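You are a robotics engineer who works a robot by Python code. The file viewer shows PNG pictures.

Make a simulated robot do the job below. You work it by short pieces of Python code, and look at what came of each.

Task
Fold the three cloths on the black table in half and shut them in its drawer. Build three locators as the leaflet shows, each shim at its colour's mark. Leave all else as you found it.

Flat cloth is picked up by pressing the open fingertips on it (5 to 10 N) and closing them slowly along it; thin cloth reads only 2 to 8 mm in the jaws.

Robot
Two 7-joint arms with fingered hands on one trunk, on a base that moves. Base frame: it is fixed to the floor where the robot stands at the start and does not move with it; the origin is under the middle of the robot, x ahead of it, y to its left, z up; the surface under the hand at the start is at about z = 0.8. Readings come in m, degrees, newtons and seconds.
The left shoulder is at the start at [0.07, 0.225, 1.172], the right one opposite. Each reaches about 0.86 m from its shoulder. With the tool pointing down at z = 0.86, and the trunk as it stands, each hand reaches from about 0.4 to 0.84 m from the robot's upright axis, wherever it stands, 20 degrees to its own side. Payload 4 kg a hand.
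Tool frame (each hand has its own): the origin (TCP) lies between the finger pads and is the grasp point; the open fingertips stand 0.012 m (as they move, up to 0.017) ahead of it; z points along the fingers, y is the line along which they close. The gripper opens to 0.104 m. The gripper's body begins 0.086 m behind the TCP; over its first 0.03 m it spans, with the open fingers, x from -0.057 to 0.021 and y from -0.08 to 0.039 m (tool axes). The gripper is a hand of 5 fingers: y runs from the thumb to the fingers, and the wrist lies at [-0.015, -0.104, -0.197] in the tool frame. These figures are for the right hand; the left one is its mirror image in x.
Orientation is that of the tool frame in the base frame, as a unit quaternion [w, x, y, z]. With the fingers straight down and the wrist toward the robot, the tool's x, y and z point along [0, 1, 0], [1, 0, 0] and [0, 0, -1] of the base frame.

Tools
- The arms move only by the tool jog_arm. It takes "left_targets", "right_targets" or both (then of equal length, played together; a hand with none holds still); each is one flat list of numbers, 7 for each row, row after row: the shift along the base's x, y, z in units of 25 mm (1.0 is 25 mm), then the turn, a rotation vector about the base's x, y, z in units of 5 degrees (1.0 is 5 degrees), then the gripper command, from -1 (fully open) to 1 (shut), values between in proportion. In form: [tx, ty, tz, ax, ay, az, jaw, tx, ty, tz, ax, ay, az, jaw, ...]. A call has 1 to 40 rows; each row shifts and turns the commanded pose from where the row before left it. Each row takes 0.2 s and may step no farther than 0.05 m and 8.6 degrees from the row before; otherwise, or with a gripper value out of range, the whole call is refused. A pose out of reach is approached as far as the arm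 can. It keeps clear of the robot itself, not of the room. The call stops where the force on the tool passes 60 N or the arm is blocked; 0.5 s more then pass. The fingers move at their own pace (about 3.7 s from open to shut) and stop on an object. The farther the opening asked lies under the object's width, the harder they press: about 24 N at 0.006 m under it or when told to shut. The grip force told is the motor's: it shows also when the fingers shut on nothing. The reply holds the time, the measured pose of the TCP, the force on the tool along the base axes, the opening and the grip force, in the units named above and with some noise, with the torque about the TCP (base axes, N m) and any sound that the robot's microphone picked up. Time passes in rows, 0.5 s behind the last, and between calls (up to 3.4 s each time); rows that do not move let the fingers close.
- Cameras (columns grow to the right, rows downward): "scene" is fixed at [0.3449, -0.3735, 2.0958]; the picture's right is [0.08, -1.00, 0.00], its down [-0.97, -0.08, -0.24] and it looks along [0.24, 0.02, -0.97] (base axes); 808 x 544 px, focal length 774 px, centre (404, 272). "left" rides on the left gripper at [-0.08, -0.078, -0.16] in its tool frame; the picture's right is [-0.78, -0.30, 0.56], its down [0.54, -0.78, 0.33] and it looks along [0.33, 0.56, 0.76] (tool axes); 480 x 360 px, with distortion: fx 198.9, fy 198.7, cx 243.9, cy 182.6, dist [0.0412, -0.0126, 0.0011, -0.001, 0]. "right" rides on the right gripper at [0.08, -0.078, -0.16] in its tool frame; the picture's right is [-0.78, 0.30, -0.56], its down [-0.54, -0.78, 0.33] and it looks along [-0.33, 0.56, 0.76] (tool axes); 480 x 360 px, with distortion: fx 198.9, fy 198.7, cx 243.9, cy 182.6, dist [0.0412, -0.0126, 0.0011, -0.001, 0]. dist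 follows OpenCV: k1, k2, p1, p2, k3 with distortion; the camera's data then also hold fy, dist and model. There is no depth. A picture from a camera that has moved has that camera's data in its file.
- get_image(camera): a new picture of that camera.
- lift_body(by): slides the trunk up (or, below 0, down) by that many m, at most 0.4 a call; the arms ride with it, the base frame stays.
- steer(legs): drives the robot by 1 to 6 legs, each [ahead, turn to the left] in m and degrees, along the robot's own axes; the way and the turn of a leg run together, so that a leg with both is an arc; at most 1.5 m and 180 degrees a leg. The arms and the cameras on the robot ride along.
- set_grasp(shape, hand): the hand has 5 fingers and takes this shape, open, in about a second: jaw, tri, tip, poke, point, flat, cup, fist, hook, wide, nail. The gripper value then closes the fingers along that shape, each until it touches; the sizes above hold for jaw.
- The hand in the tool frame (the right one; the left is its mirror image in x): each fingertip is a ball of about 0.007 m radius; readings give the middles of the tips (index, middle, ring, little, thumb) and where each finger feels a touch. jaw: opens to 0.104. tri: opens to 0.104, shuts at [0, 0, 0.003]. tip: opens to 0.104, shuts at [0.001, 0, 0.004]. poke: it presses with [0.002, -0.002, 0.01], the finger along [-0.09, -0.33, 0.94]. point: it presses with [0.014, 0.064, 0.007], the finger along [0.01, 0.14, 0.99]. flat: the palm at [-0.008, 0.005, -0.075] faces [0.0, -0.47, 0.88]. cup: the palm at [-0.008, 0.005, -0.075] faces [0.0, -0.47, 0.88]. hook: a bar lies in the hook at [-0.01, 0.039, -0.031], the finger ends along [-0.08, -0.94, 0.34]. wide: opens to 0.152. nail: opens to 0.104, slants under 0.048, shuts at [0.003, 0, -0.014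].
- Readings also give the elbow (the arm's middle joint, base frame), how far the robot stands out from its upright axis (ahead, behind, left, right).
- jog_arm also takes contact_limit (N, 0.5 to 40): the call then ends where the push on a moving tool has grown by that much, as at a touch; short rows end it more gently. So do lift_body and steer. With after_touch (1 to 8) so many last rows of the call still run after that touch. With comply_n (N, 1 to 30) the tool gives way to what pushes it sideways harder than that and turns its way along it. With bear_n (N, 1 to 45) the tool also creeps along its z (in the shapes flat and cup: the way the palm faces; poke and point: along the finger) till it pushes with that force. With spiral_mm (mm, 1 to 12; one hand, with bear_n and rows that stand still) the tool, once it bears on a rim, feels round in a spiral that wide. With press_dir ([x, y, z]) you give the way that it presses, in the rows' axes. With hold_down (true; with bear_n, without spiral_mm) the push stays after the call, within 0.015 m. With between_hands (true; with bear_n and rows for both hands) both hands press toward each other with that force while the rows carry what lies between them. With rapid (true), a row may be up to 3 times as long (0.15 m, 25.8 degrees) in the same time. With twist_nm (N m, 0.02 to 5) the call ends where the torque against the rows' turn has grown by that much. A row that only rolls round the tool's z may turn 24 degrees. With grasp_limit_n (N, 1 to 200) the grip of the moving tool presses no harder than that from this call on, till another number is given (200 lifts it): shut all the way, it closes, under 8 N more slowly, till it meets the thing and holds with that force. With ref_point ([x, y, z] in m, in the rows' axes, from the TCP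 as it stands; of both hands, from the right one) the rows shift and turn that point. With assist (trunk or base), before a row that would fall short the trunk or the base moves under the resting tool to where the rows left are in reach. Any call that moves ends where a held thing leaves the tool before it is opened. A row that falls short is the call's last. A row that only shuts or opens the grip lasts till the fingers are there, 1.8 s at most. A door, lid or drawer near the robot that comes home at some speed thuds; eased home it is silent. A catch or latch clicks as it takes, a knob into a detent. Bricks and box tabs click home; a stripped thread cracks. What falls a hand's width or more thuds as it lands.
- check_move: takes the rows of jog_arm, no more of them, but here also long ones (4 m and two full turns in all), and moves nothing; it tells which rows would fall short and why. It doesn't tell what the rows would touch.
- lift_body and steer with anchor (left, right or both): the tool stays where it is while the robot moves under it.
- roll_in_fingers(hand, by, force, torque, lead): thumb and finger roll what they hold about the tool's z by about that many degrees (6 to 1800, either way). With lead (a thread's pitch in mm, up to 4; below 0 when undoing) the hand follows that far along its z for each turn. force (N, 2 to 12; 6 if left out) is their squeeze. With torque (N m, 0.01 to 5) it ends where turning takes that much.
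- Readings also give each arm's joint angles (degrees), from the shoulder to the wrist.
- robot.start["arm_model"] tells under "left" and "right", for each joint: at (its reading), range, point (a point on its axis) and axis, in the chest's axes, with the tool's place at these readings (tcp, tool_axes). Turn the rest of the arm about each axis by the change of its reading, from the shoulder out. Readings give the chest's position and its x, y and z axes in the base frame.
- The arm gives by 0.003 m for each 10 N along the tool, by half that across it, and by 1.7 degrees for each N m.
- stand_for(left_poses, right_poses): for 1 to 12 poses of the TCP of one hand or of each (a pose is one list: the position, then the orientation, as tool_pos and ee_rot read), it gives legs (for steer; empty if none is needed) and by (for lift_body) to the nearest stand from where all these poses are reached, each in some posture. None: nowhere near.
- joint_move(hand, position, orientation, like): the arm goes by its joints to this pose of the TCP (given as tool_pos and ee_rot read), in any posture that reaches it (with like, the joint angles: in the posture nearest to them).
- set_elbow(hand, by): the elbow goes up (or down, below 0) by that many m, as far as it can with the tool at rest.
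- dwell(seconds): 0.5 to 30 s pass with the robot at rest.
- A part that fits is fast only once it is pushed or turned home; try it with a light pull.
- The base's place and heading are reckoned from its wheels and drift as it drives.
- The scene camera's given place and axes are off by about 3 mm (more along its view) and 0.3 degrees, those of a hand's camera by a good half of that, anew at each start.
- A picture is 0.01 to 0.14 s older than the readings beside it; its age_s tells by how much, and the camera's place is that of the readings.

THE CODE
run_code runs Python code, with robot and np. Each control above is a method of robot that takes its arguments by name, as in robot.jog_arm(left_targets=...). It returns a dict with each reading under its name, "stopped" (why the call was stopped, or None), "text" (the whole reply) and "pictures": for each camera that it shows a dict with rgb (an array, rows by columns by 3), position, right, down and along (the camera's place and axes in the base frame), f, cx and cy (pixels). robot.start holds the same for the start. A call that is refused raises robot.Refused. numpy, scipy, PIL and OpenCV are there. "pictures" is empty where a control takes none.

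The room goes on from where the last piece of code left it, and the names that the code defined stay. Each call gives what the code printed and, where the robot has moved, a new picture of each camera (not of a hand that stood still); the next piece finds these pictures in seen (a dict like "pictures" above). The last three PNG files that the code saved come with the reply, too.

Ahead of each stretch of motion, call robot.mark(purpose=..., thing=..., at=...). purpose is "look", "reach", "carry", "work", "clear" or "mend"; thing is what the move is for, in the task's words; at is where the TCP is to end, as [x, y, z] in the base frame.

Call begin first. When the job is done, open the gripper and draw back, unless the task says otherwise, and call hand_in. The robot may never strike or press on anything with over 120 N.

Request:
begin()

```text
The code runs in /workdir/runs/start0.
time: 0.0
left_tool_pos: [0.3727, -0.0221, 0.8611]
left_ee_rot: [-0.001, 0.706, 0.708, 0.001]
left_contact_force: [0.0, 0.0, 0.0]
left_ft_torque: [0.0, 0.0, 0.0]
left_gripper_width: 0.1035
left_finger_force: 0.0
left_shape: jaw
left_fingertips: [[-0.006, 0.0582, 0.0028], [0.0111, 0.0589, 0.0032], [0.0283, 0.0613, 0.0006], [0.0433, 0.0567, -0.0192], [0.0, -0.0589, 0.002]]
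left_joint angles: [8.1, -5.8, -50.3, 126.1, -27.0, -108.7, 36.1]
left_elbow: [0.129, 0.176, 0.851]
right_tool_pos: [0.4219, -0.4545, 0.8911]
right_ee_rot: [0.001, 0.707, 0.707, -0.001]
right_contact_force: [0.0, 0.0, 0.0]
right_ft_torque: [0.0, 0.0, 0.0]
right_gripper_width: 0.1037
right_finger_force: 0.1
right_shape: jaw
right_fingertips: [[0.0059, 0.0584, 0.0026], [-0.0108, 0.0588, 0.0037], [-0.0271, 0.0591, 0.0003], [-0.0434, 0.0574, -0.0194], [0.0007, -0.0595, 0.0023]]
right_joint angles: [-26.4, 60.3, 30.3, 119.5, 58.8, -67.0, 13.1]
right_elbow: [0.017, -0.517, 1.026]
trunk travel left (down, up): [-0.667, 0.273]
robot x, y, heading: [-0.0036, -0.0022, -0.0]
stands out: [0.5, 0.27, 0.31, 0.59]
chest position: [0.0001, -0.0001, 1.1722]
chest axes: [[1.0, 0.0, -0.0001], [0.0, 1.0, 0.0002], [0.0001, -0.0002, 1.0]]
at 0 s; pictures: scene, right, left
```

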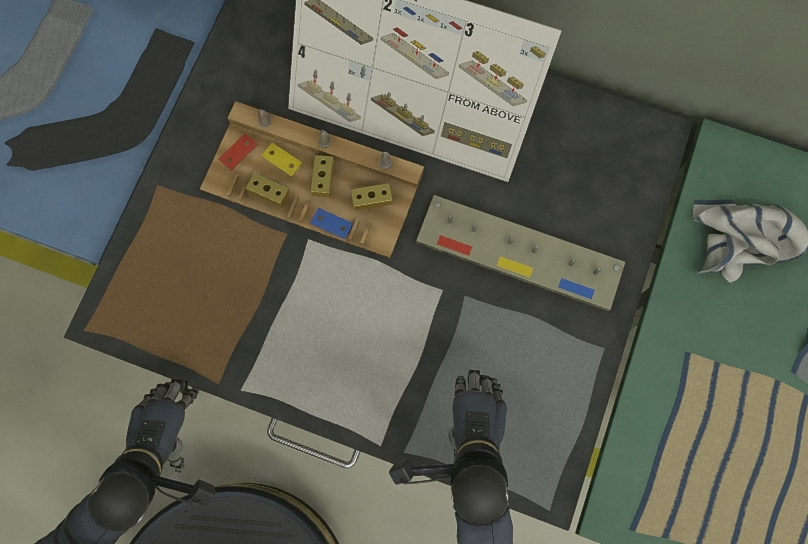

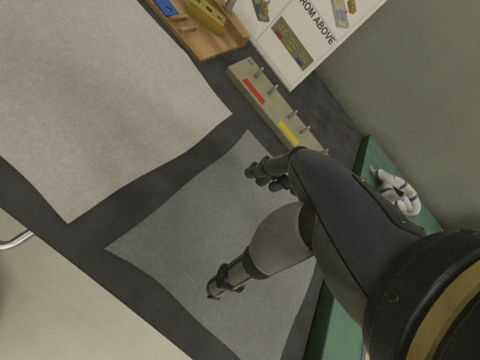

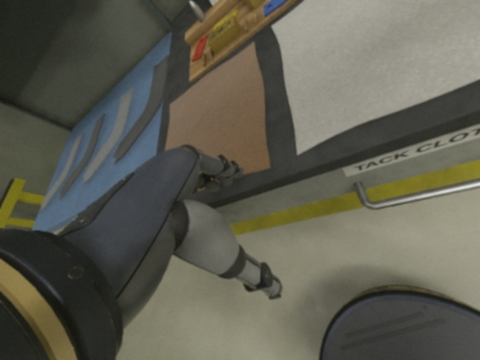

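```python
from PIL import Image
import cv2, os
print(os.getcwd())
print(robot.start.keys())
P=robot.start['pictures']
for k,v in P.items():
    print(k,{a:(b if a!='rgb' else b.shape) for a,b in v.items()})
im=P['scene']['rgb']
def crop(im,x0,y0,x1,y1,s,name):
    c=Image.fromarray(np.asarray(im)[y0:y1,x0:x1].astype(np.uint8)).resize((int((x1-x0)*s),int((y1-y0)*s)),Image.LANCZOS)
    c.save(name)
crop(im,280,0,570,190,5,'leaf.png')
crop(im,190,90,440,270,6,'tray.png')
crop(im,405,180,640,320,6,'plate.png')
print(robot.start['arm_model'])
print([m for m in dir(robot) if not m.startswith('_')])
```

```text
/workdir/runs/start0
dict_keys(['stopped', 'text', 'time', 'left_tool_pos', 'left_ee_rot', 'left_contact_force', 'left_ft_torque', 'left_gripper_width', 'left_finger_force', 'left_shape', 'left_fingertips', 'left_joint angles', 'left_elbow', 'right_tool_pos', 'right_ee_rot', 'right_contact_force', 'right_ft_torque', 'right_gripper_width', 'right_finger_force', 'right_shape', 'right_fingertips', 'right_joint angles', 'right_elbow', 'trunk travel left (down, up)', 'robot x, y, heading', 'stands out', 'chest position', 'chest axes', 'pictures', 'arm_model'])
scene {'position': array([ 0.3449, -0.3735,  2.0958]), 'right': array([ 0.082 , -0.9966,  0.    ]), 'down': array([-0.968 , -0.0796, -0.2381]), 'along': array([ 0.2373,  0.0195, -0.9712]), 'f': 773.7, 'cx': 404.0, 'cy': 272.0, 'age_s': 0.058, 'rgb': (544, 808, 3)}
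right {'position': array([ 0.3451, -0.3747,  1.0519]), 'right': array([ 0.2977, -0.7746,  0.558 ]), 'down': array([-0.7765, -0.5365, -0.3305]), 'along': array([ 0.5553, -0.3349, -0.7612]), 'f': 198.9, 'cx': 243.9, 'cy': 182.6, 'fy': 198.7, 'dist': array([ 0.0412, -0.0126,  0.0011, -0.001 ,  0.    ]), 'model': 'radial', 'age_s': 0.042, 'rgb': (360, 480, 3)}
left {'position': array([ 0.2951, -0.1017,  1.0213]), 'right': array([-0.2953, -0.7759, -0.5574]), 'down': array([-0.7781,  0.5339, -0.3309]), 'along': array([ 0.5544,  0.3361, -0.7614]), 'f': 198.9, 'cx': 243.9, 'cy': 182.6, 'fy': 198.7, 'dist': array([ 0.0412, -0.0126,  0.0011, -0.001 ,  0.    ]), 'model': 'radial', 'age_s': 0.036, 'rgb': (360, 480, 3)}
{'left': {'at': [8.11, -5.8, -50.31, 126.12, -26.96, -108.7, 36.09], 'range': [[-66.0, 170.0], [-23.0, 147.0], [-147.0, 147.0], [2.0, 144.0], [-164.0, 164.0], [-115.0, 115.0], [-172.0, 172.0]], 'point': [[0.0699, 0.1552, 0.0], [0.0699, 0.2252, 0.0], [0.0838, 0.2152, -0.0975], [0.1287, 0.1765, -0.3216], [0.1798, 0.1104, -0.2646], [0.2682, -0.0073, -0.1137], [0.3013, -0.0072, -0.1576]], 'axis': [[0.0, -1.0, 0.0002], [0.99, 0.0, 0.1411], [-0.1404, 0.1012, 0.9849], [-0.7709, -0.6354, -0.0446], [-0.4191, 0.5587, -0.7157], [-0.4697, -0.808, -0.3557], [-0.6017, -0.0019, 0.7987]], 'slides': [False, False, False, False, False, False, False], 'tcp': [0.3726, -0.0219, -0.311], 'tool_axes': [[-0.001, 1.0, 0.0016], [1.0, 0.001, -0.0002], [-0.0002, 0.0016, -1.0]]}, 'right': {'at': [-26.35, 60.33, 30.28, 119.46, 58.79, -66.97, 13.14], 'range': [[-66.0, 170.0], [-23.0, 147.0], [-147.0, 147.0], [2.0, 144.0], [-164.0, 164.0], [-115.0, 115.0], [-172.0, 172.0]], 'point': [[0.0699, -0.1548, 0.0001], [0.0699, -0.2248, 0.0001], [0.0481, -0.3108, -0.0438], [0.0168, -0.5165, -0.146], [0.1168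, -0.5133, -0.1312], [0.3173, -0.469, -0.0835], [0.3504, -0.469, -0.1274]], 'axis': [[0.0, -1.0, 0.0002], [-0.8961, 0.0001, 0.4438], [-0.2196, -0.869, -0.4434], [-0.1189, -0.4272, 0.8963], [0.9511, 0.2101, 0.2264], [0.1821, -0.9735, 0.1383], [0.6016, -0.001, -0.7988]], 'slides': [False, False, False, False, False, False, False], 'tcp': [0.4217, -0.4542, -0.2808], 'tool_axes': [[-0.0006, 1.0, -0.0017], [1.0, 0.0006, -0.0003], [-0.0003, -0.0017, -1.0]]}}
['Refused', 'start']
at 0 s; pictures: leaf.png, tray.png, plate.png
```

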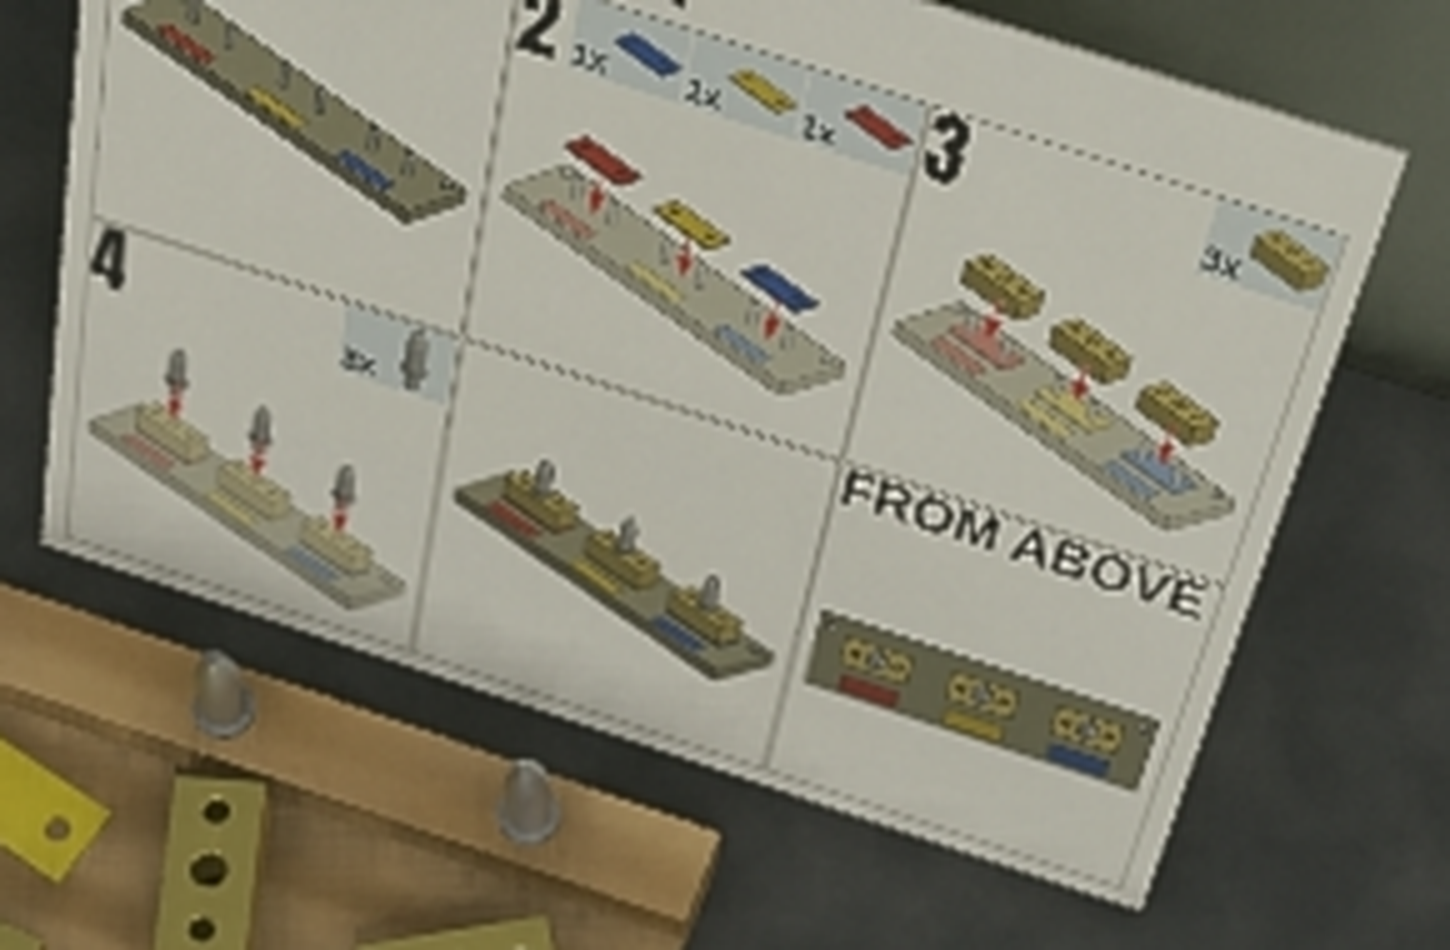

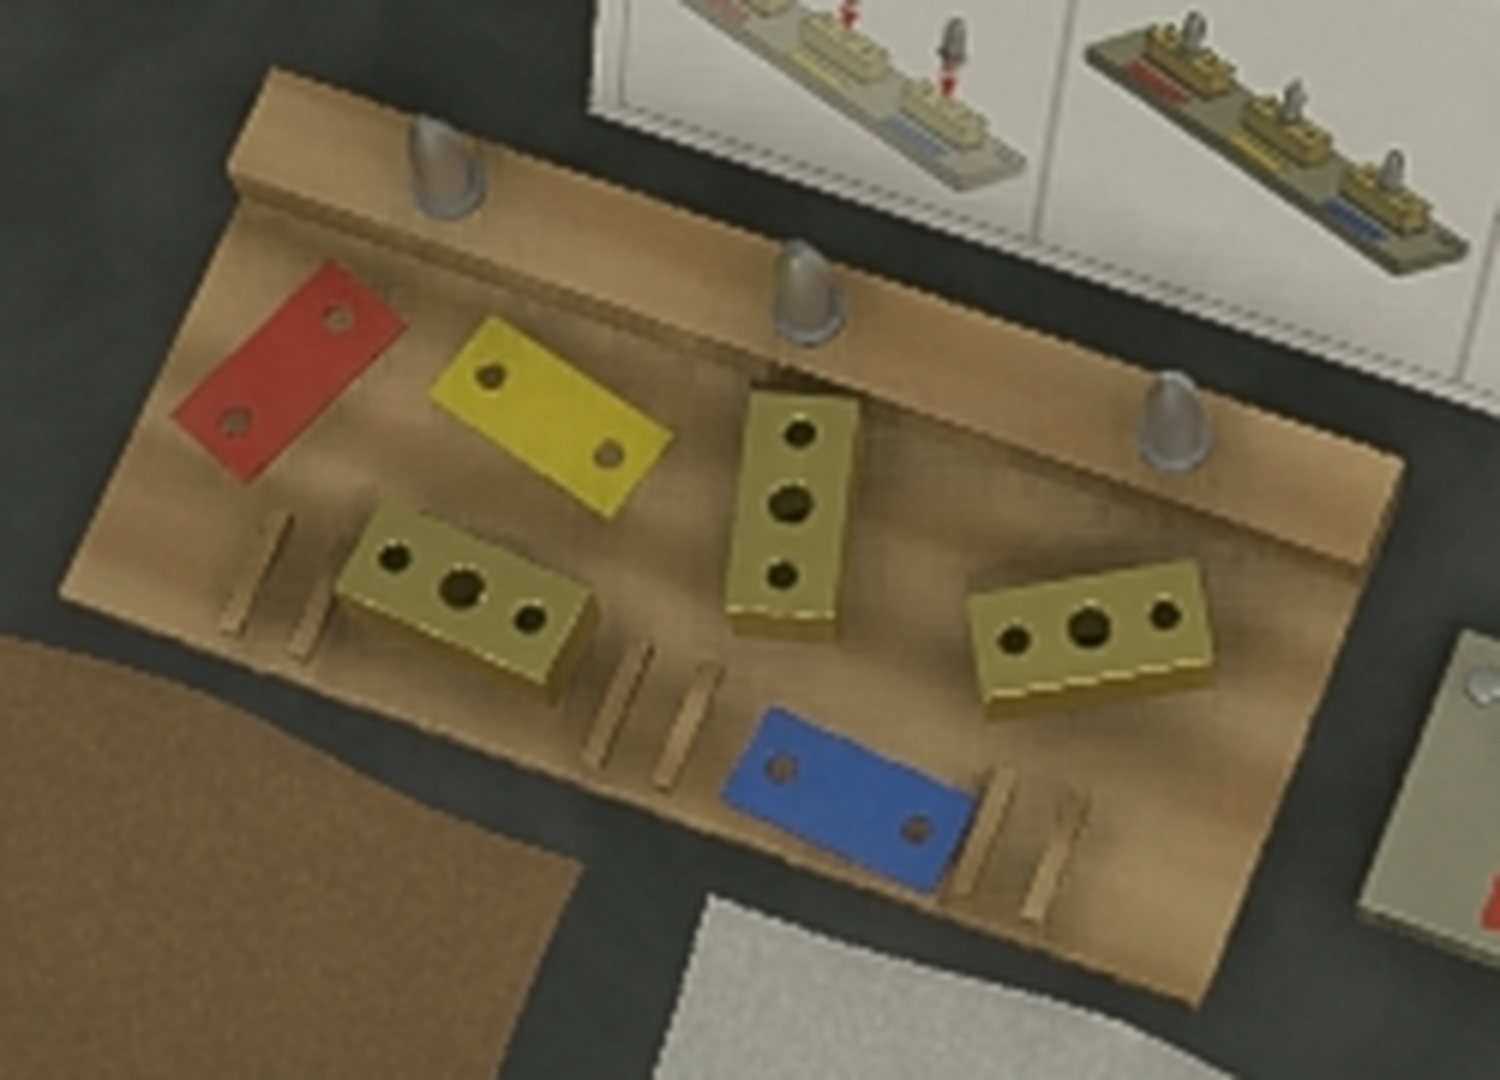

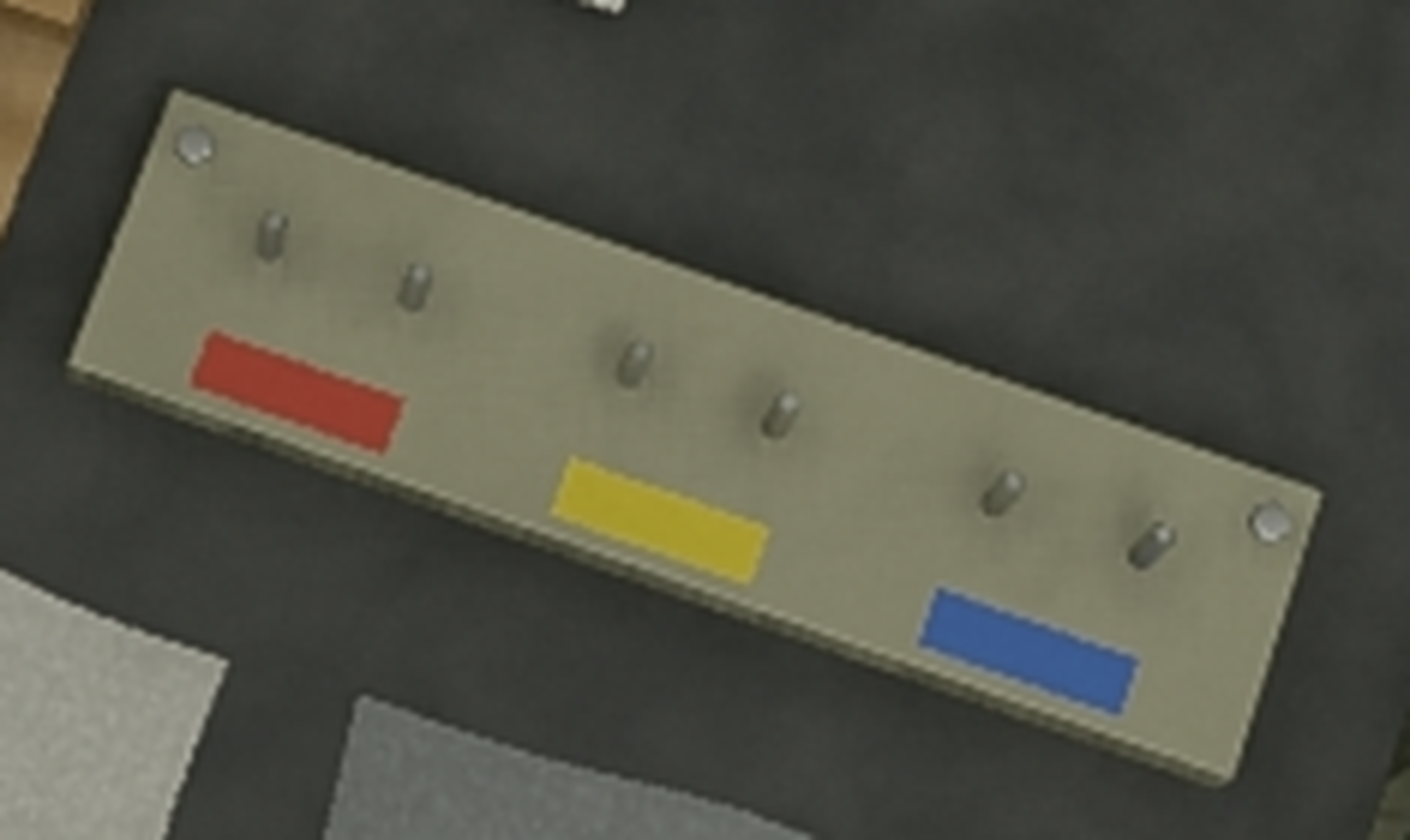

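```python
def getimg(cam,n=1):
    acc=None
    for i in range(n):
        r=robot.get_image(camera=cam)
        p=r['pictures'][cam]
        a=np.asarray(p['rgb']).astype(np.float32)
        acc=a if acc is None else acc+a
    q=dict(p); q['rgb']=(acc/n); q['time']=r.get('time')
    return q
def ray(p,u,v):
    if 'dist' in p:
        K=np.array([[p['f'],0,p['cx']],[0,p.get('fy',p['f']),p['cy']],[0,0,1]])
        x,y=cv2.undistortPoints(np.array([[[u,v]]],dtype=np.float64),K,np.array(p['dist']))[0,0]
    else:
        x=(u-p['cx'])/p['f']; y=(v-p['cy'])/p['f']
    d=np.array(p['right'])*x+np.array(p['down'])*y+np.array(p['along'])
    return np.array(p['position']),d/np.linalg.norm(d)
def onz(p,u,v,z):
    o,d=ray(p,u,v); return o+d*(z-o[2])/d[2]
def proj(p,X):
    X=np.atleast_2d(X)-np.array(p['position'])
    c=np.stack([X@p['right'],X@p['down'],X@p['along']],1)
    x=c[:,0]/c[:,2]; y=c[:,1]/c[:,2]
    if 'dist' in p:
        k1,k2,p1,p2,k3=p['dist']; r2=x*x+y*y; f=1+k1*r2+k2*r2*r2+k3*r2**3
        x,y=x*f+2*p1*x*y+p2*(r2+2*x*x), y*f+p1*(r2+2*y*y)+2*p2*x*y
    return np.stack([p['f']*x+p['cx'],p.get('fy',p['f'])*y+p['cy']],1)
def tri(obs):
    A=np.zeros((3,3));b=np.zeros(3)
    for p,u,v in obs:
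        o,d=ray(p,u,v);M=np.eye(3)-np.outer(d,d);A+=M;b+=M@o
    X=np.linalg.solve(A,b)
    return X,[float(np.linalg.norm(np.cross(X-ray(p,u,v)[0],ray(p,u,v)[1]))) for p,u,v in obs]
S0=getimg('scene',8); R0=getimg('right',4); L0=getimg('left',4)
print(S0['time'],L0['time'])
def crop(im,x0,y0,x1,y1,s,name,gam=1.0):
    a=np.clip(np.asarray(im,dtype=np.float32),0,255)
    a=255*(a/255)**gam
    c=Image.fromarray(a[y0:y1,x0:x1].astype(np.uint8)).resize((int((x1-x0)*s),int((y1-y0)*s)),Image.BICUBIC)
    c.save(name)
crop(S0['rgb'],0,0,808,544,2,'s.png',0.7)
crop(R0['rgb'],0,0,480,360,3,'r.png',0.7)
crop(L0['rgb'],0,0,480,360,3,'l.png',0.7)
```

```text
None None
at 0 s; pictures: s.png, r.png, l.png
```

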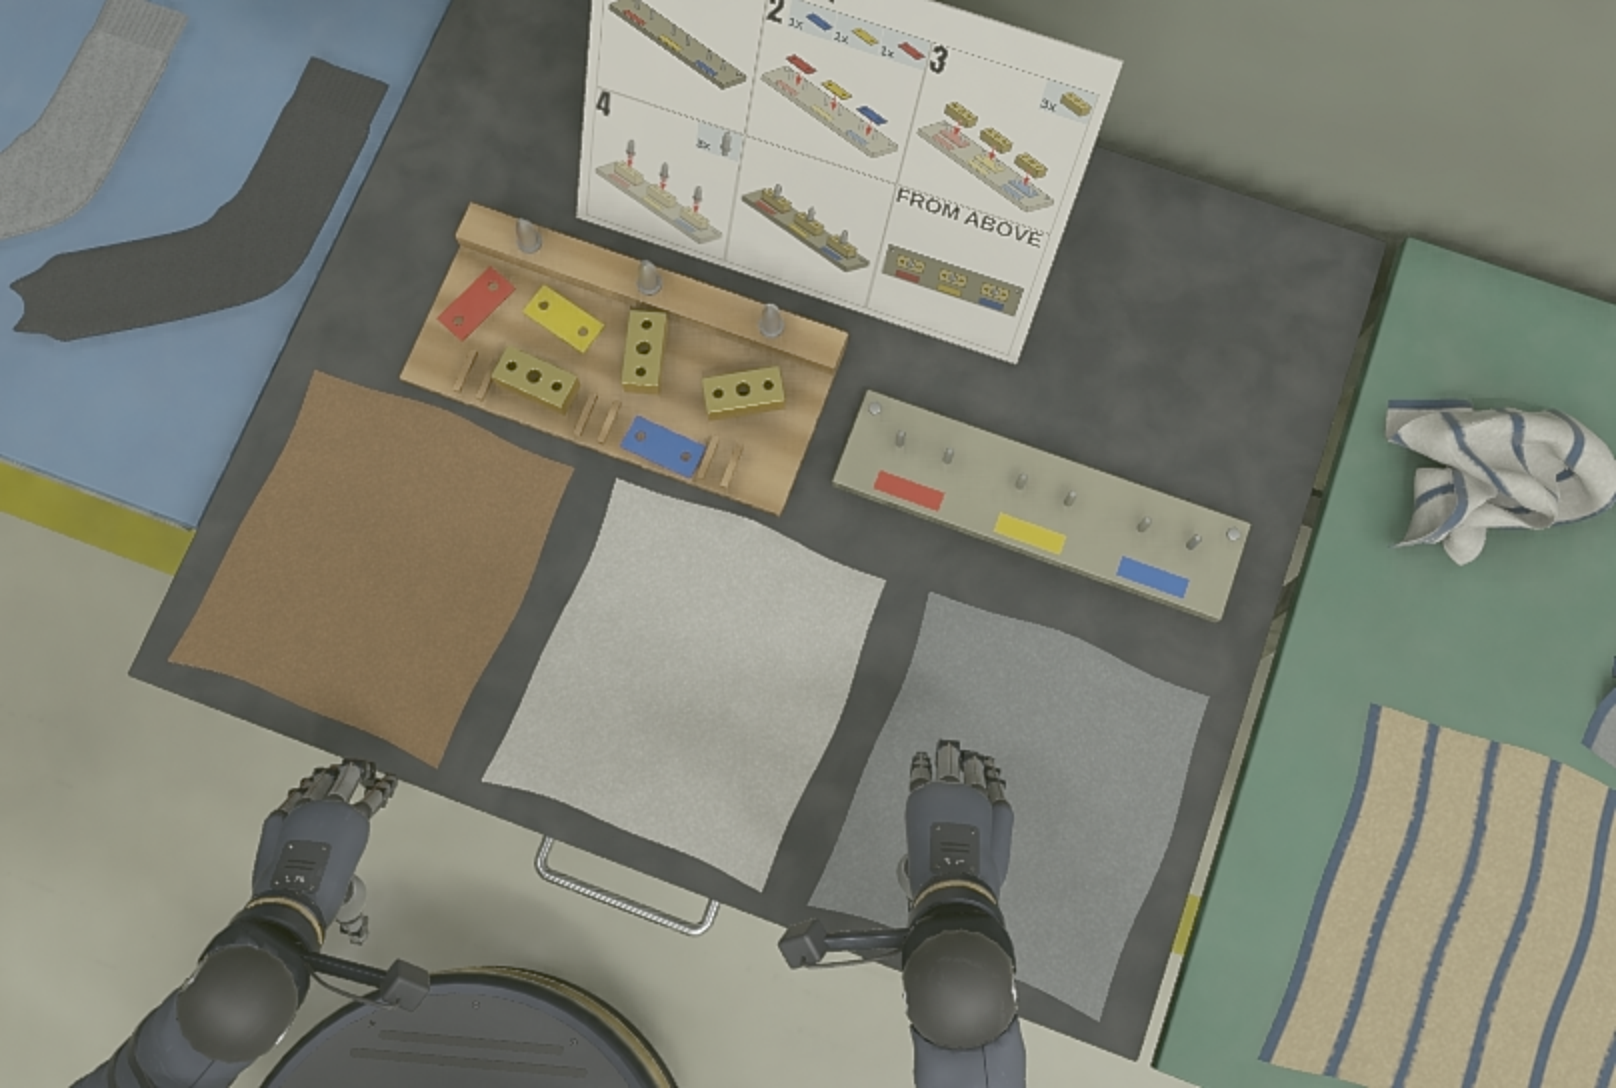

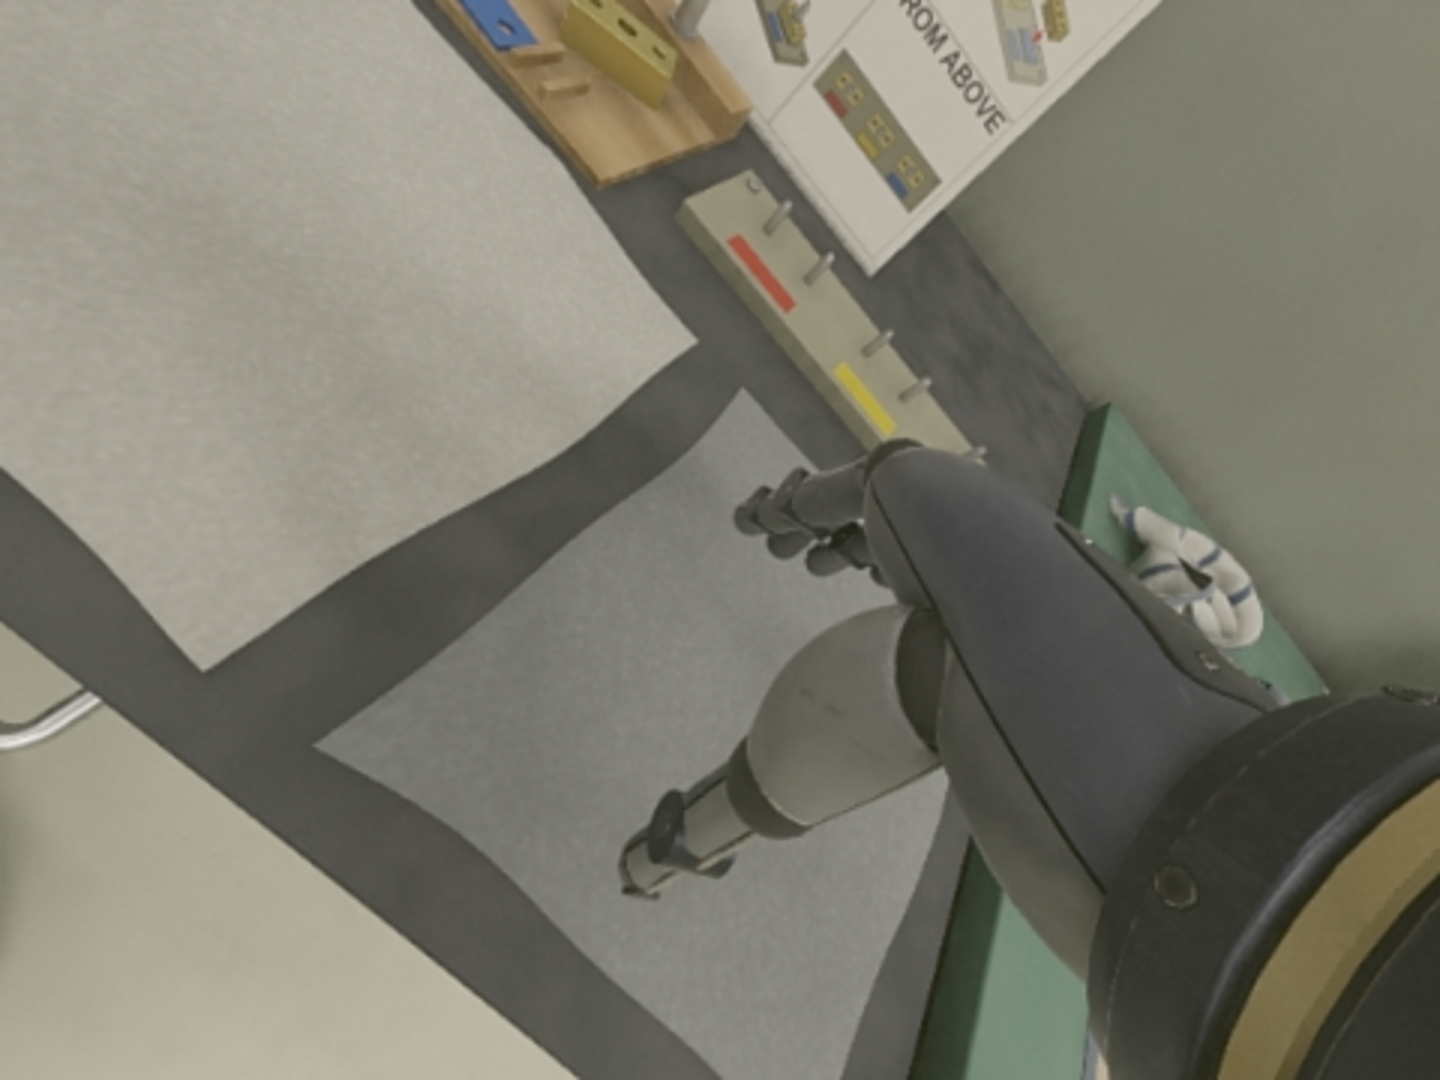

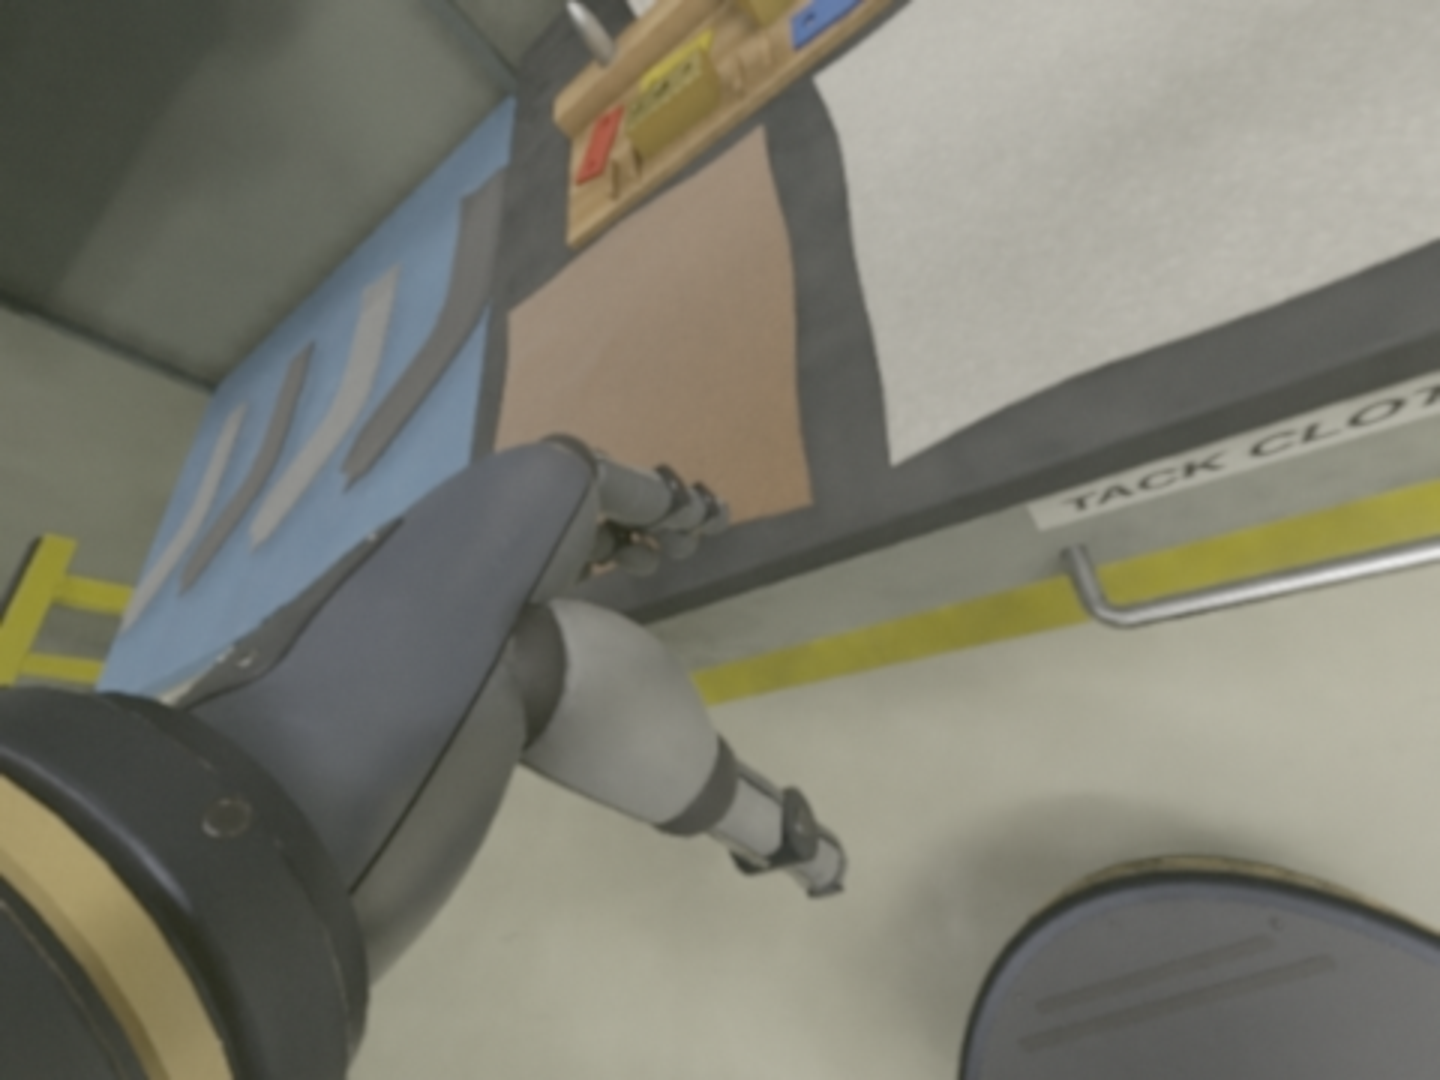

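```python
np.set_printoptions(precision=4,suppress=True,linewidth=150)
s=lambda x,y:(S0,x/2,y/2); r=lambda x,y:(R0,x/3,y/3); l=lambda x,y:(L0,x/3,y/3)
pts={'white NR':[s(763,892),r(204,672)],'white FR':[s(886,580),r(699,342)],'grey FL':[s(930,592),r(744,387)],'grey NL':[s(807,905),r(312,745)],
'white NL':[s(482,780),l(892,467)],'white FL':[s(616,479),l(812,77)],'brown NR':[s(438,768),l(812,505)],'brown FR':[s(574,467),l(763,125)],'brown FL':[s(315,371),l(510,314)],
'plate NL top':[s(833,481),r(685,203)],'plate FL top':[s(868,390),r(750,170)],'tray NR':[s(779,514),r(598,183)],'handle Lcorner':[s(541,868),l(1110,617)],'handle Lroot':[s(550,838),l(1072,548)],
'red mark FL':[s(880,471),r(740,234)],'red mark NR':[s(938,511),r(783,313)],'dowel1 top':[s(902,433),r(787,204)],'dowel2 top':[s(950,450),r(828,256)],'leaf BR':[s(1017,363),r(872,277)]}
for k,v in pts.items():
    X,e=tri(v); print(k,X,np.round(e,4))
for k,(x,y) in {'tabNL':(129,675),'tabNR':(1137,1060),'tabFR':(1386,241),'tabL':(452,0),'brownNL':(168,661),'greyNR':(1100,1021),'greyFR':(1210,697),'leafBL':(577,216),'leafTR':(1122,61)}.items():
    print(k,onz(S0,x/2,y/2,0.8))
```

```text
white NR [ 0.3674 -0.3367  0.8344] [0.0016 0.0016]
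white FR [ 0.6334 -0.4149  0.8093] [0.0015 0.0015]
grey FL [ 0.6262 -0.4523  0.8104] [0.0022 0.0022]
grey NL [ 0.3583 -0.3715  0.8859] [0.0001 0.0001]
white NL [ 0.4386 -0.0913  0.8051] [0.0038 0.0038]
white FL [ 0.7053 -0.1727  0.8076] [0.0046 0.0046]
brown NR [ 0.4443 -0.0545  0.8078] [0.0035 0.0035]
brown FR [ 0.7135 -0.1353  0.804 ] [0.0037 0.0037]
brown FL [0.7804 0.1026 0.8056] [0.0036 0.0036]
plate NL top [ 0.7139 -0.3637  0.8197] [0.001 0.001]
plate FL top [ 0.7984 -0.3866  0.8202] [0.0021 0.0021]
tray NR [ 0.6831 -0.3195  0.8106] [0.0012 0.0012]
handle Lcorner [ 0.3754 -0.1297  0.6837] [0.003 0.003]
handle Lroot [ 0.403  -0.136   0.7098] [0.0063 0.0063]
red mark FL [ 0.7253 -0.4024  0.823 ] [0.0018 0.0018]
red mark NR [ 0.695  -0.4532  0.8207] [0.0029 0.0029]
dowel1 top [ 0.7541 -0.4172  0.844 ] [0.0027 0.0027]
dowel2 top [ 0.7427 -0.4583  0.8442] [0.003 0.003]
leaf BR [ 0.8394 -0.5159  0.8072] [0.0022 0.0022]
tabNL [0.5009 0.2148 0.8   ]
tabNR [ 0.261  -0.6435  0.8   ]
tabFR [ 0.9861 -0.8461  0.8   ]
tabL [1.1607 0.0306 0.8   ]
brownNL [0.5154 0.1841 0.8   ]
greyNR [ 0.2883 -0.613   0.8   ]
greyFR [ 0.5571 -0.6956  0.8   ]
leafBL [ 0.9504 -0.1129  0.8   ]
leafTR [ 1.1483 -0.6016  0.8   ]
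at 0 s; pictures: none, as the robot has not moved
```

```python
ZT=0.803
A=onz(S0,129/2,675/2,ZT);B=onz(S0,1137/2,1060/2,ZT)
O=(A+B)/2; O[2]=0
V=(A-B)/np.linalg.norm(A-B); U=np.array([V[1],-V[0],0]); YAW=np.degrees(np.arctan2(U[1],U[0]))
print(O,U,V,YAW)
def T(X): X=np.asarray(X); return np.array([(X-O)@U,(X-O)@V,X[2]])
def W(u,v,z): return O+U*u+V*v+np.array([0,0,z])
for k,v in pts.items():
    p,u_,v_=v[0]; print(k,T(tri(v)[0]),T(onz(p,u_,v_,ZT)))
print('robot',T([0,0,0]))
for k,(x,y) in {'brownNL':(168,661),'greyNR':(1100,1021),'greyFR':(1210,697)}.items(): print(k,T(onz(S0,x/2,y/2,ZT)))
for z in (0.68,0.70,0.72):
    print(z,[T(onz(S0,x/2,y/2,z)) for x,y in [(550,838),(541,868),(620,903),(700,931),(713,902)]])
print('stripe',T(onz(S0,0,230,0)),T(onz(S0,0,256,0)),T(onz(L0,1200/3,540/3,0)),T(onz(L0,1200/3,590/3,0)))
def onu(p,x,y,u):
    o,d=ray(p,x,y); t=(u-(o-O)@U)/(d@U); return T(o+t*d)
for x,y in [(1028,505),(1040,530),(1072,548),(1020,482),(1200,540),(700,675),(650,625)]:
    print((x,y),onu(L0,x/3,y/3,0.0),onu(L0,x/3,y/3,0.01))
for z in (0.2,0.3,0.4): print('base front',onz(S0,245,484,z),onz(S0,338,543,z),onz(S0,131,543,z))
L0=getimg('left',12)
a=L0['rgb'][100:260,180:480]; a=(a-40)*2.0
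Image.fromarray(np.clip(a,0,255).astype(np.uint8)).resize((1500,800),Image.BICUBIC).save('l.png')
```

```text
[ 0.3809 -0.2147  0.    ] [ 0.9631 -0.2693  0.    ] [0.2693 0.9631 0.    ] -15.619932762686965
white NR [ 0.0199 -0.1211  0.8344] [ 0.0186 -0.1196  0.803 ]
white FR [ 0.2972 -0.1248  0.8093] [ 0.2988 -0.1261  0.803 ]
grey FL [ 0.3002 -0.1627  0.8104] [ 0.3019 -0.1648  0.803 ]
grey NL [ 0.0205 -0.1571  0.8859] [ 0.0214 -0.1568  0.803 ]
white NL [0.0224 0.1344 0.8051] [0.0225 0.131  0.803 ]
white FL [0.3011 0.1279 0.8076] [0.3019 0.1242 0.803 ]
brown NR [0.018  0.1714 0.8078] [0.0189 0.1692 0.803 ]
brown FR [0.299  0.1661 0.804 ] [0.2993 0.1625 0.803 ]
brown FL [0.2993 0.4132 0.8056] [0.3016 0.4111 0.803 ]
plate NL top [ 0.3608 -0.0538  0.8197] [ 0.3657 -0.0533  0.803 ]
plate FL top [ 0.4484 -0.053   0.8202] [ 0.4548 -0.0536  0.803 ]
tray NR [ 0.3193 -0.0195  0.8106] [ 0.3217 -0.0197  0.803 ]
handle Lcorner [-0.0281  0.0804  0.6837] [-0.0265  0.0575  0.803 ]
handle Lroot [0.0001 0.0818 0.7098] [-0.0016  0.0599  0.803 ]
red mark FL [ 0.3822 -0.088   0.823 ] [ 0.3884 -0.0886  0.803 ]
red mark NR [ 0.3668 -0.145   0.8207] [ 0.3719 -0.1477  0.803 ]
dowel1 top [ 0.414  -0.0945  0.844 ] [ 0.4278 -0.095   0.803 ]
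dowel2 top [ 0.414  -0.1372  0.8442] [ 0.4277 -0.1395  0.803 ]
leaf BR [ 0.5227 -0.1665  0.8072] [ 0.5244 -0.1688  0.803 ]
robot [-0.4246  0.1043  0.    ]
brownNL [0.0222 0.419  0.803 ]
greyNR [ 0.0181 -0.4079  0.803 ]
greyFR [ 0.2985 -0.4151  0.803 ]
0.68 [array([-0.0026,  0.0811,  0.68  ]), array([-0.0298,  0.0785,  0.68  ]), array([-0.0336,  0.0007,  0.68  ]), array([-0.0314, -0.075 ,  0.68  ]), array([-0.004 , -0.0768,  0.68  ])]
0.7 [array([-0.0024,  0.0776,  0.7   ]), array([-0.0293,  0.0751,  0.7   ]), array([-0.033 , -0.0016,  0.7   ]), array([-0.0308, -0.0762,  0.7   ]), array([-0.0038, -0.078 ,  0.7   ])]
0.72 [array([-0.0023,  0.0742,  0.72  ]), array([-0.0287,  0.0717,  0.72  ]), array([-0.0324, -0.0039,  0.72  ]), array([-0.0303, -0.0775,  0.72  ]), array([-0.0036, -0.0792,  0.72  ])]
stripe [0.208  1.1292 0.    ] [0.1399 1.0939 0.    ] [ 0.2288 -0.0594  0.    ] [ 0.1594 -0.0349  0.    ]
(1028, 505) [-0.      0.0963  0.7779] [0.01   0.0972 0.7563]
(1040, 530) [0.     0.0963 0.7496] [0.01   0.0973 0.7256]
(1072, 548) [0.     0.0875 0.7179] [0.01   0.0877 0.691 ]
(1020, 482) [-0.      0.0954  0.7993] [0.01   0.0963 0.7797]
(1200, 540) [0.     0.0378 0.6836] [0.01   0.0335 0.6538]
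(700, 675) [0.     0.3412 0.669 ] [0.01   0.3638 0.6378]
(650, 625) [-0.      0.2947  0.7781] [0.01   0.3131 0.7566]
base front [ 0.263  -0.0031  0.2   ] [ 0.1494 -0.2357  0.2   ] [0.11   0.2436 0.2   ]
base front [ 0.2673 -0.0226  0.3   ] [ 0.1597 -0.243   0.3   ] [0.1224 0.211  0.3   ]
base front [ 0.2716 -0.0422  0.4   ] [ 0.17   -0.2503  0.4   ] [0.1347 0.1785 0.4   ]
at 0 s; pictures: l.png
```

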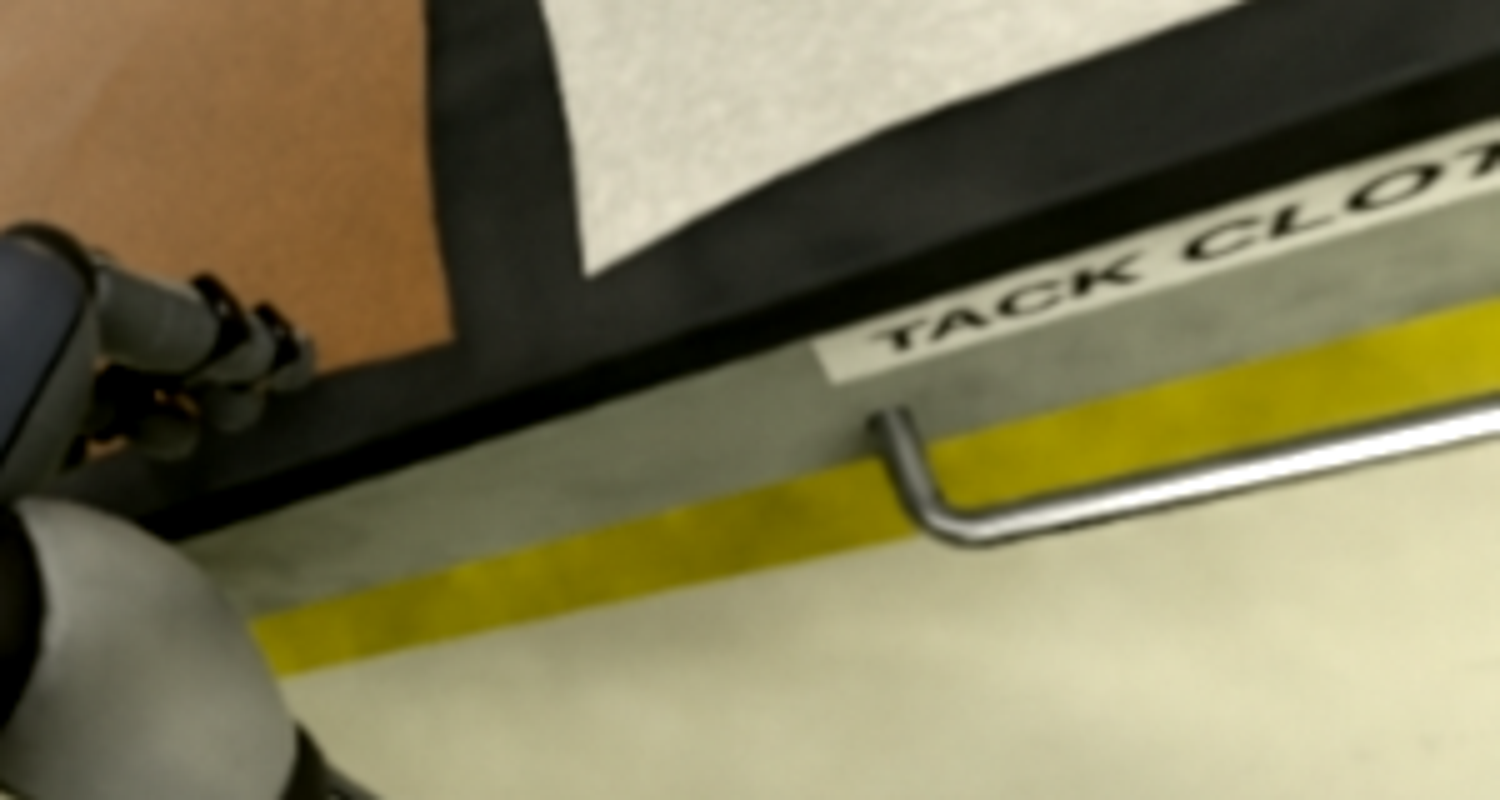

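```python
from scipy.spatial.transform import Rotation as Rot, Slerp
R_DOWN=np.array([[0,1,0],[1,0,0],[0,0,-1.]]).T
def ori(yaw=0,tilt=0,roll=0):
    # yaw about vertical relative to table axes; tilt>0: fingers point forward; roll about the hand's horizontal forward axis
    return Rot.from_euler('z',YAW+yaw,degrees=True)*Rot.from_euler('x',roll,degrees=True)*Rot.from_euler('y',-tilt,degrees=True)*Rot.from_matrix(R_DOWN)
def q2R(q): return Rot.from_quat([q[1],q[2],q[3],q[0]])
def R2q(R): q=R.as_quat(); return [float(q[3]),float(q[0]),float(q[1]),float(q[2])]
def pl(p,R): return [float(x) for x in p]+R2q(R)
print(ori(0,45).as_matrix())
last=robot.start
for name,vc in (('brown',0.291),('white',0.0),('grey',-0.286)):
    vd=np.clip(vc,-0.26,0.26)
    Lp=[pl(W(0.16,vc+0.09,0.81),ori(-20)),pl(W(0.12,vc+0.09,0.95),ori(-20)),pl(W(-0.18,vd+0.09,0.82),ori(-20)),pl(W(-0.08,vd+0.09,0.70),ori(-20))]
    Rp=[pl(W(0.16,vc-0.09,0.81),ori(20)),pl(W(0.12,vc-0.09,0.95),ori(20)),pl(W(-0.18,vd-0.09,0.82),ori(20)),pl(W(-0.08,vd-0.09,0.70),ori(20))]
    r_=robot.stand_for(left_poses=Lp,right_poses=Rp)
    print(name,r_['text'])
print(r_.keys())
r_=robot.check_move(right_targets=[-4,4,-7,0,0,0,-1])
print(r_)
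```

```text
[[ 0.2693  0.681   0.681 ]
 [ 0.9631 -0.1904 -0.1904]
 [ 0.      0.7071 -0.7071]]
brown legs: [[0.075, 0.0]]
by: 0.1
white legs: [[0.0, -45.0], [0.1061, 0.0], [0.0, 45.0]]
by: 0.1
grey legs: [[0.0, -71.6], [0.2372, 0.0], [0.0, 71.6]]
by: 0.1
dict_keys(['stopped', 'text', 'legs', 'by', 'pictures'])
{'stopped': None, 'text': 'every row is in reach\nright fingertips at the last pose, as now bent (base frame): [[0.38, -0.348, 0.713], [0.381, -0.365, 0.712], [0.381, -0.382, 0.716], [0.379, -0.397, 0.735], [0.263, -0.354, 0.714]]', 'every row is in reach': '', 'right fingertips at the last pose, as now bent (base frame)': [[0.38, -0.348, 0.713], [0.381, -0.365, 0.712], [0.381, -0.382, 0.716], [0.379, -0.397, 0.735], [0.263, -0.354, 0.714]], 'pictures': {}}
at 0 s; pictures: scene
```

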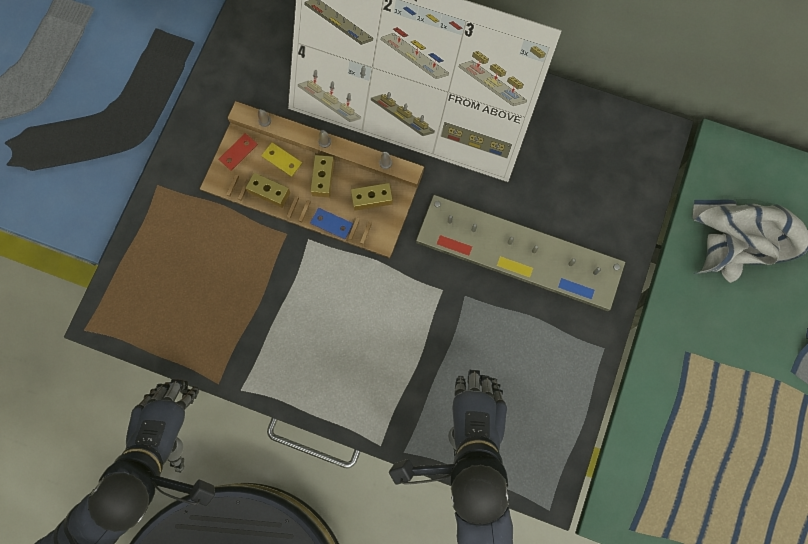

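```python
from scipy.optimize import least_squares
AM=robot.start['arm_model']
def fk(h,q,allp=False):
    m=AM[h]; Rm=np.eye(3); t=np.zeros(3); P_=[]
    for i in range(7):
        p=np.array(m['point'][i]); a=np.array(m['axis'][i]); a=a/np.linalg.norm(a)
        P_.append(Rm@p+t)
        Ri=Rot.from_rotvec(a*np.radians(q[i]-m['at'][i])).as_matrix()
        t=t+Rm@(p-Ri@p); Rm=Rm@Ri
    pos=Rm@np.array(m['tcp'])+t; R_=Rm@np.array(m['tool_axes']).T
    return (pos,R_,P_) if allp else (pos,R_)
def ik(h,p,R_,q0=None):
    m=AM[h]; lo=np.array(m['range'])[:,0]+3; hi=np.array(m['range'])[:,1]-3
    q0=np.clip(np.array(q0 if q0 is not None else AM['right']['at'] if h=='right' else [-26.35,60.33,-30.28,119.46,-58.79,-66.97,-13.14]),lo+.1,hi-.1)
    Rt=R_.as_matrix()
    def f(q):
        a,b=fk(h,q); return np.r_[(a-p)*100,Rot.from_matrix(b@Rt.T).as_rotvec()*20,(q-q0)*0.0005]
    s_=least_squares(f,q0,bounds=(lo,hi),max_nfev=60)
    return s_.x,np.linalg.norm(s_.fun[:3])*10,np.degrees(np.linalg.norm(s_.fun[3:6])/20)
def cur(h): return np.array(last[h+'_tool_pos']),q2R(last[h+'_ee_rot'])
def row(p0,R0_,p1,R1,j): return list((p1-p0)/0.025)+list(np.degrees((R1*R0_.inv()).as_rotvec())/5)+[j]
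def chk(Lw=None,Rw=None):
    kw={}
    for h,w in (('left',Lw),('right',Rw)):
        if w is None: continue
        p,R_=cur(h); rows=[]
        for p1,R1 in w:
            rows+=row(p,R_,np.array(p1),R1,-1); p,R_=np.array(p1),R1
        kw[h+'_targets']=[float(x) for x in rows]
    t=robot.check_move(**kw)['text']
    return '\n'.join(x for x in t.split('\n') if 'fingertips at the last' not in x)
Rd=Rot.from_matrix(R_DOWN)
for z in (0.7,0.82):
  for x in (0.4,0.3,0.25,0.2,0.15):
    print(z,x,chk(Rw=[([0.42,-0.2,z],Rd),([x,-0.1,z],Rd)]))
```

```text
0.7 0.4 every row is in reach
0.7 0.3 every row is in reach
0.7 0.25 every row is in reach
0.7 0.2 every row is in reach
0.7 0.15 every row is in reach
0.82 0.4 every row is in reach
0.82 0.3 right hand would fall short: row 2 (row 2: joint 4 at its end (1 is at the shoulder); short by 0.04 m and 0.0 degrees; the last pose is in reach with the trunk moved by 0.05 m; with assist the robot looks for a place from which the rows are in reach)
0.82 0.25 right hand would fall short: row 2 (row 2: joint 4 at its end (1 is at the shoulder); short by 0.11 m and 0.0 degrees; the last pose is in reach with the trunk moved by 0.1 m; with assist the robot looks for a place from which the rows are in reach)
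0.82 0.2 right hand would fall short: row 2 (row 2: joint 4 at its end (1 is at the shoulder); short by 0.164 m and 0.0 degrees; the last pose is in reach with the trunk moved by 0.1 m; with assist the robot looks for a place from which the rows are in reach)
0.82 0.15 right hand would fall short: row 2 (row 2: joint 4 at its end (1 is at the shoulder); short by 0.214 m and 0.0 degrees; the last pose is in reach with the trunk moved by 0.1 m; with assist the robot looks for a place from which the rows are in reach)
at 0 s; pictures: scene
```

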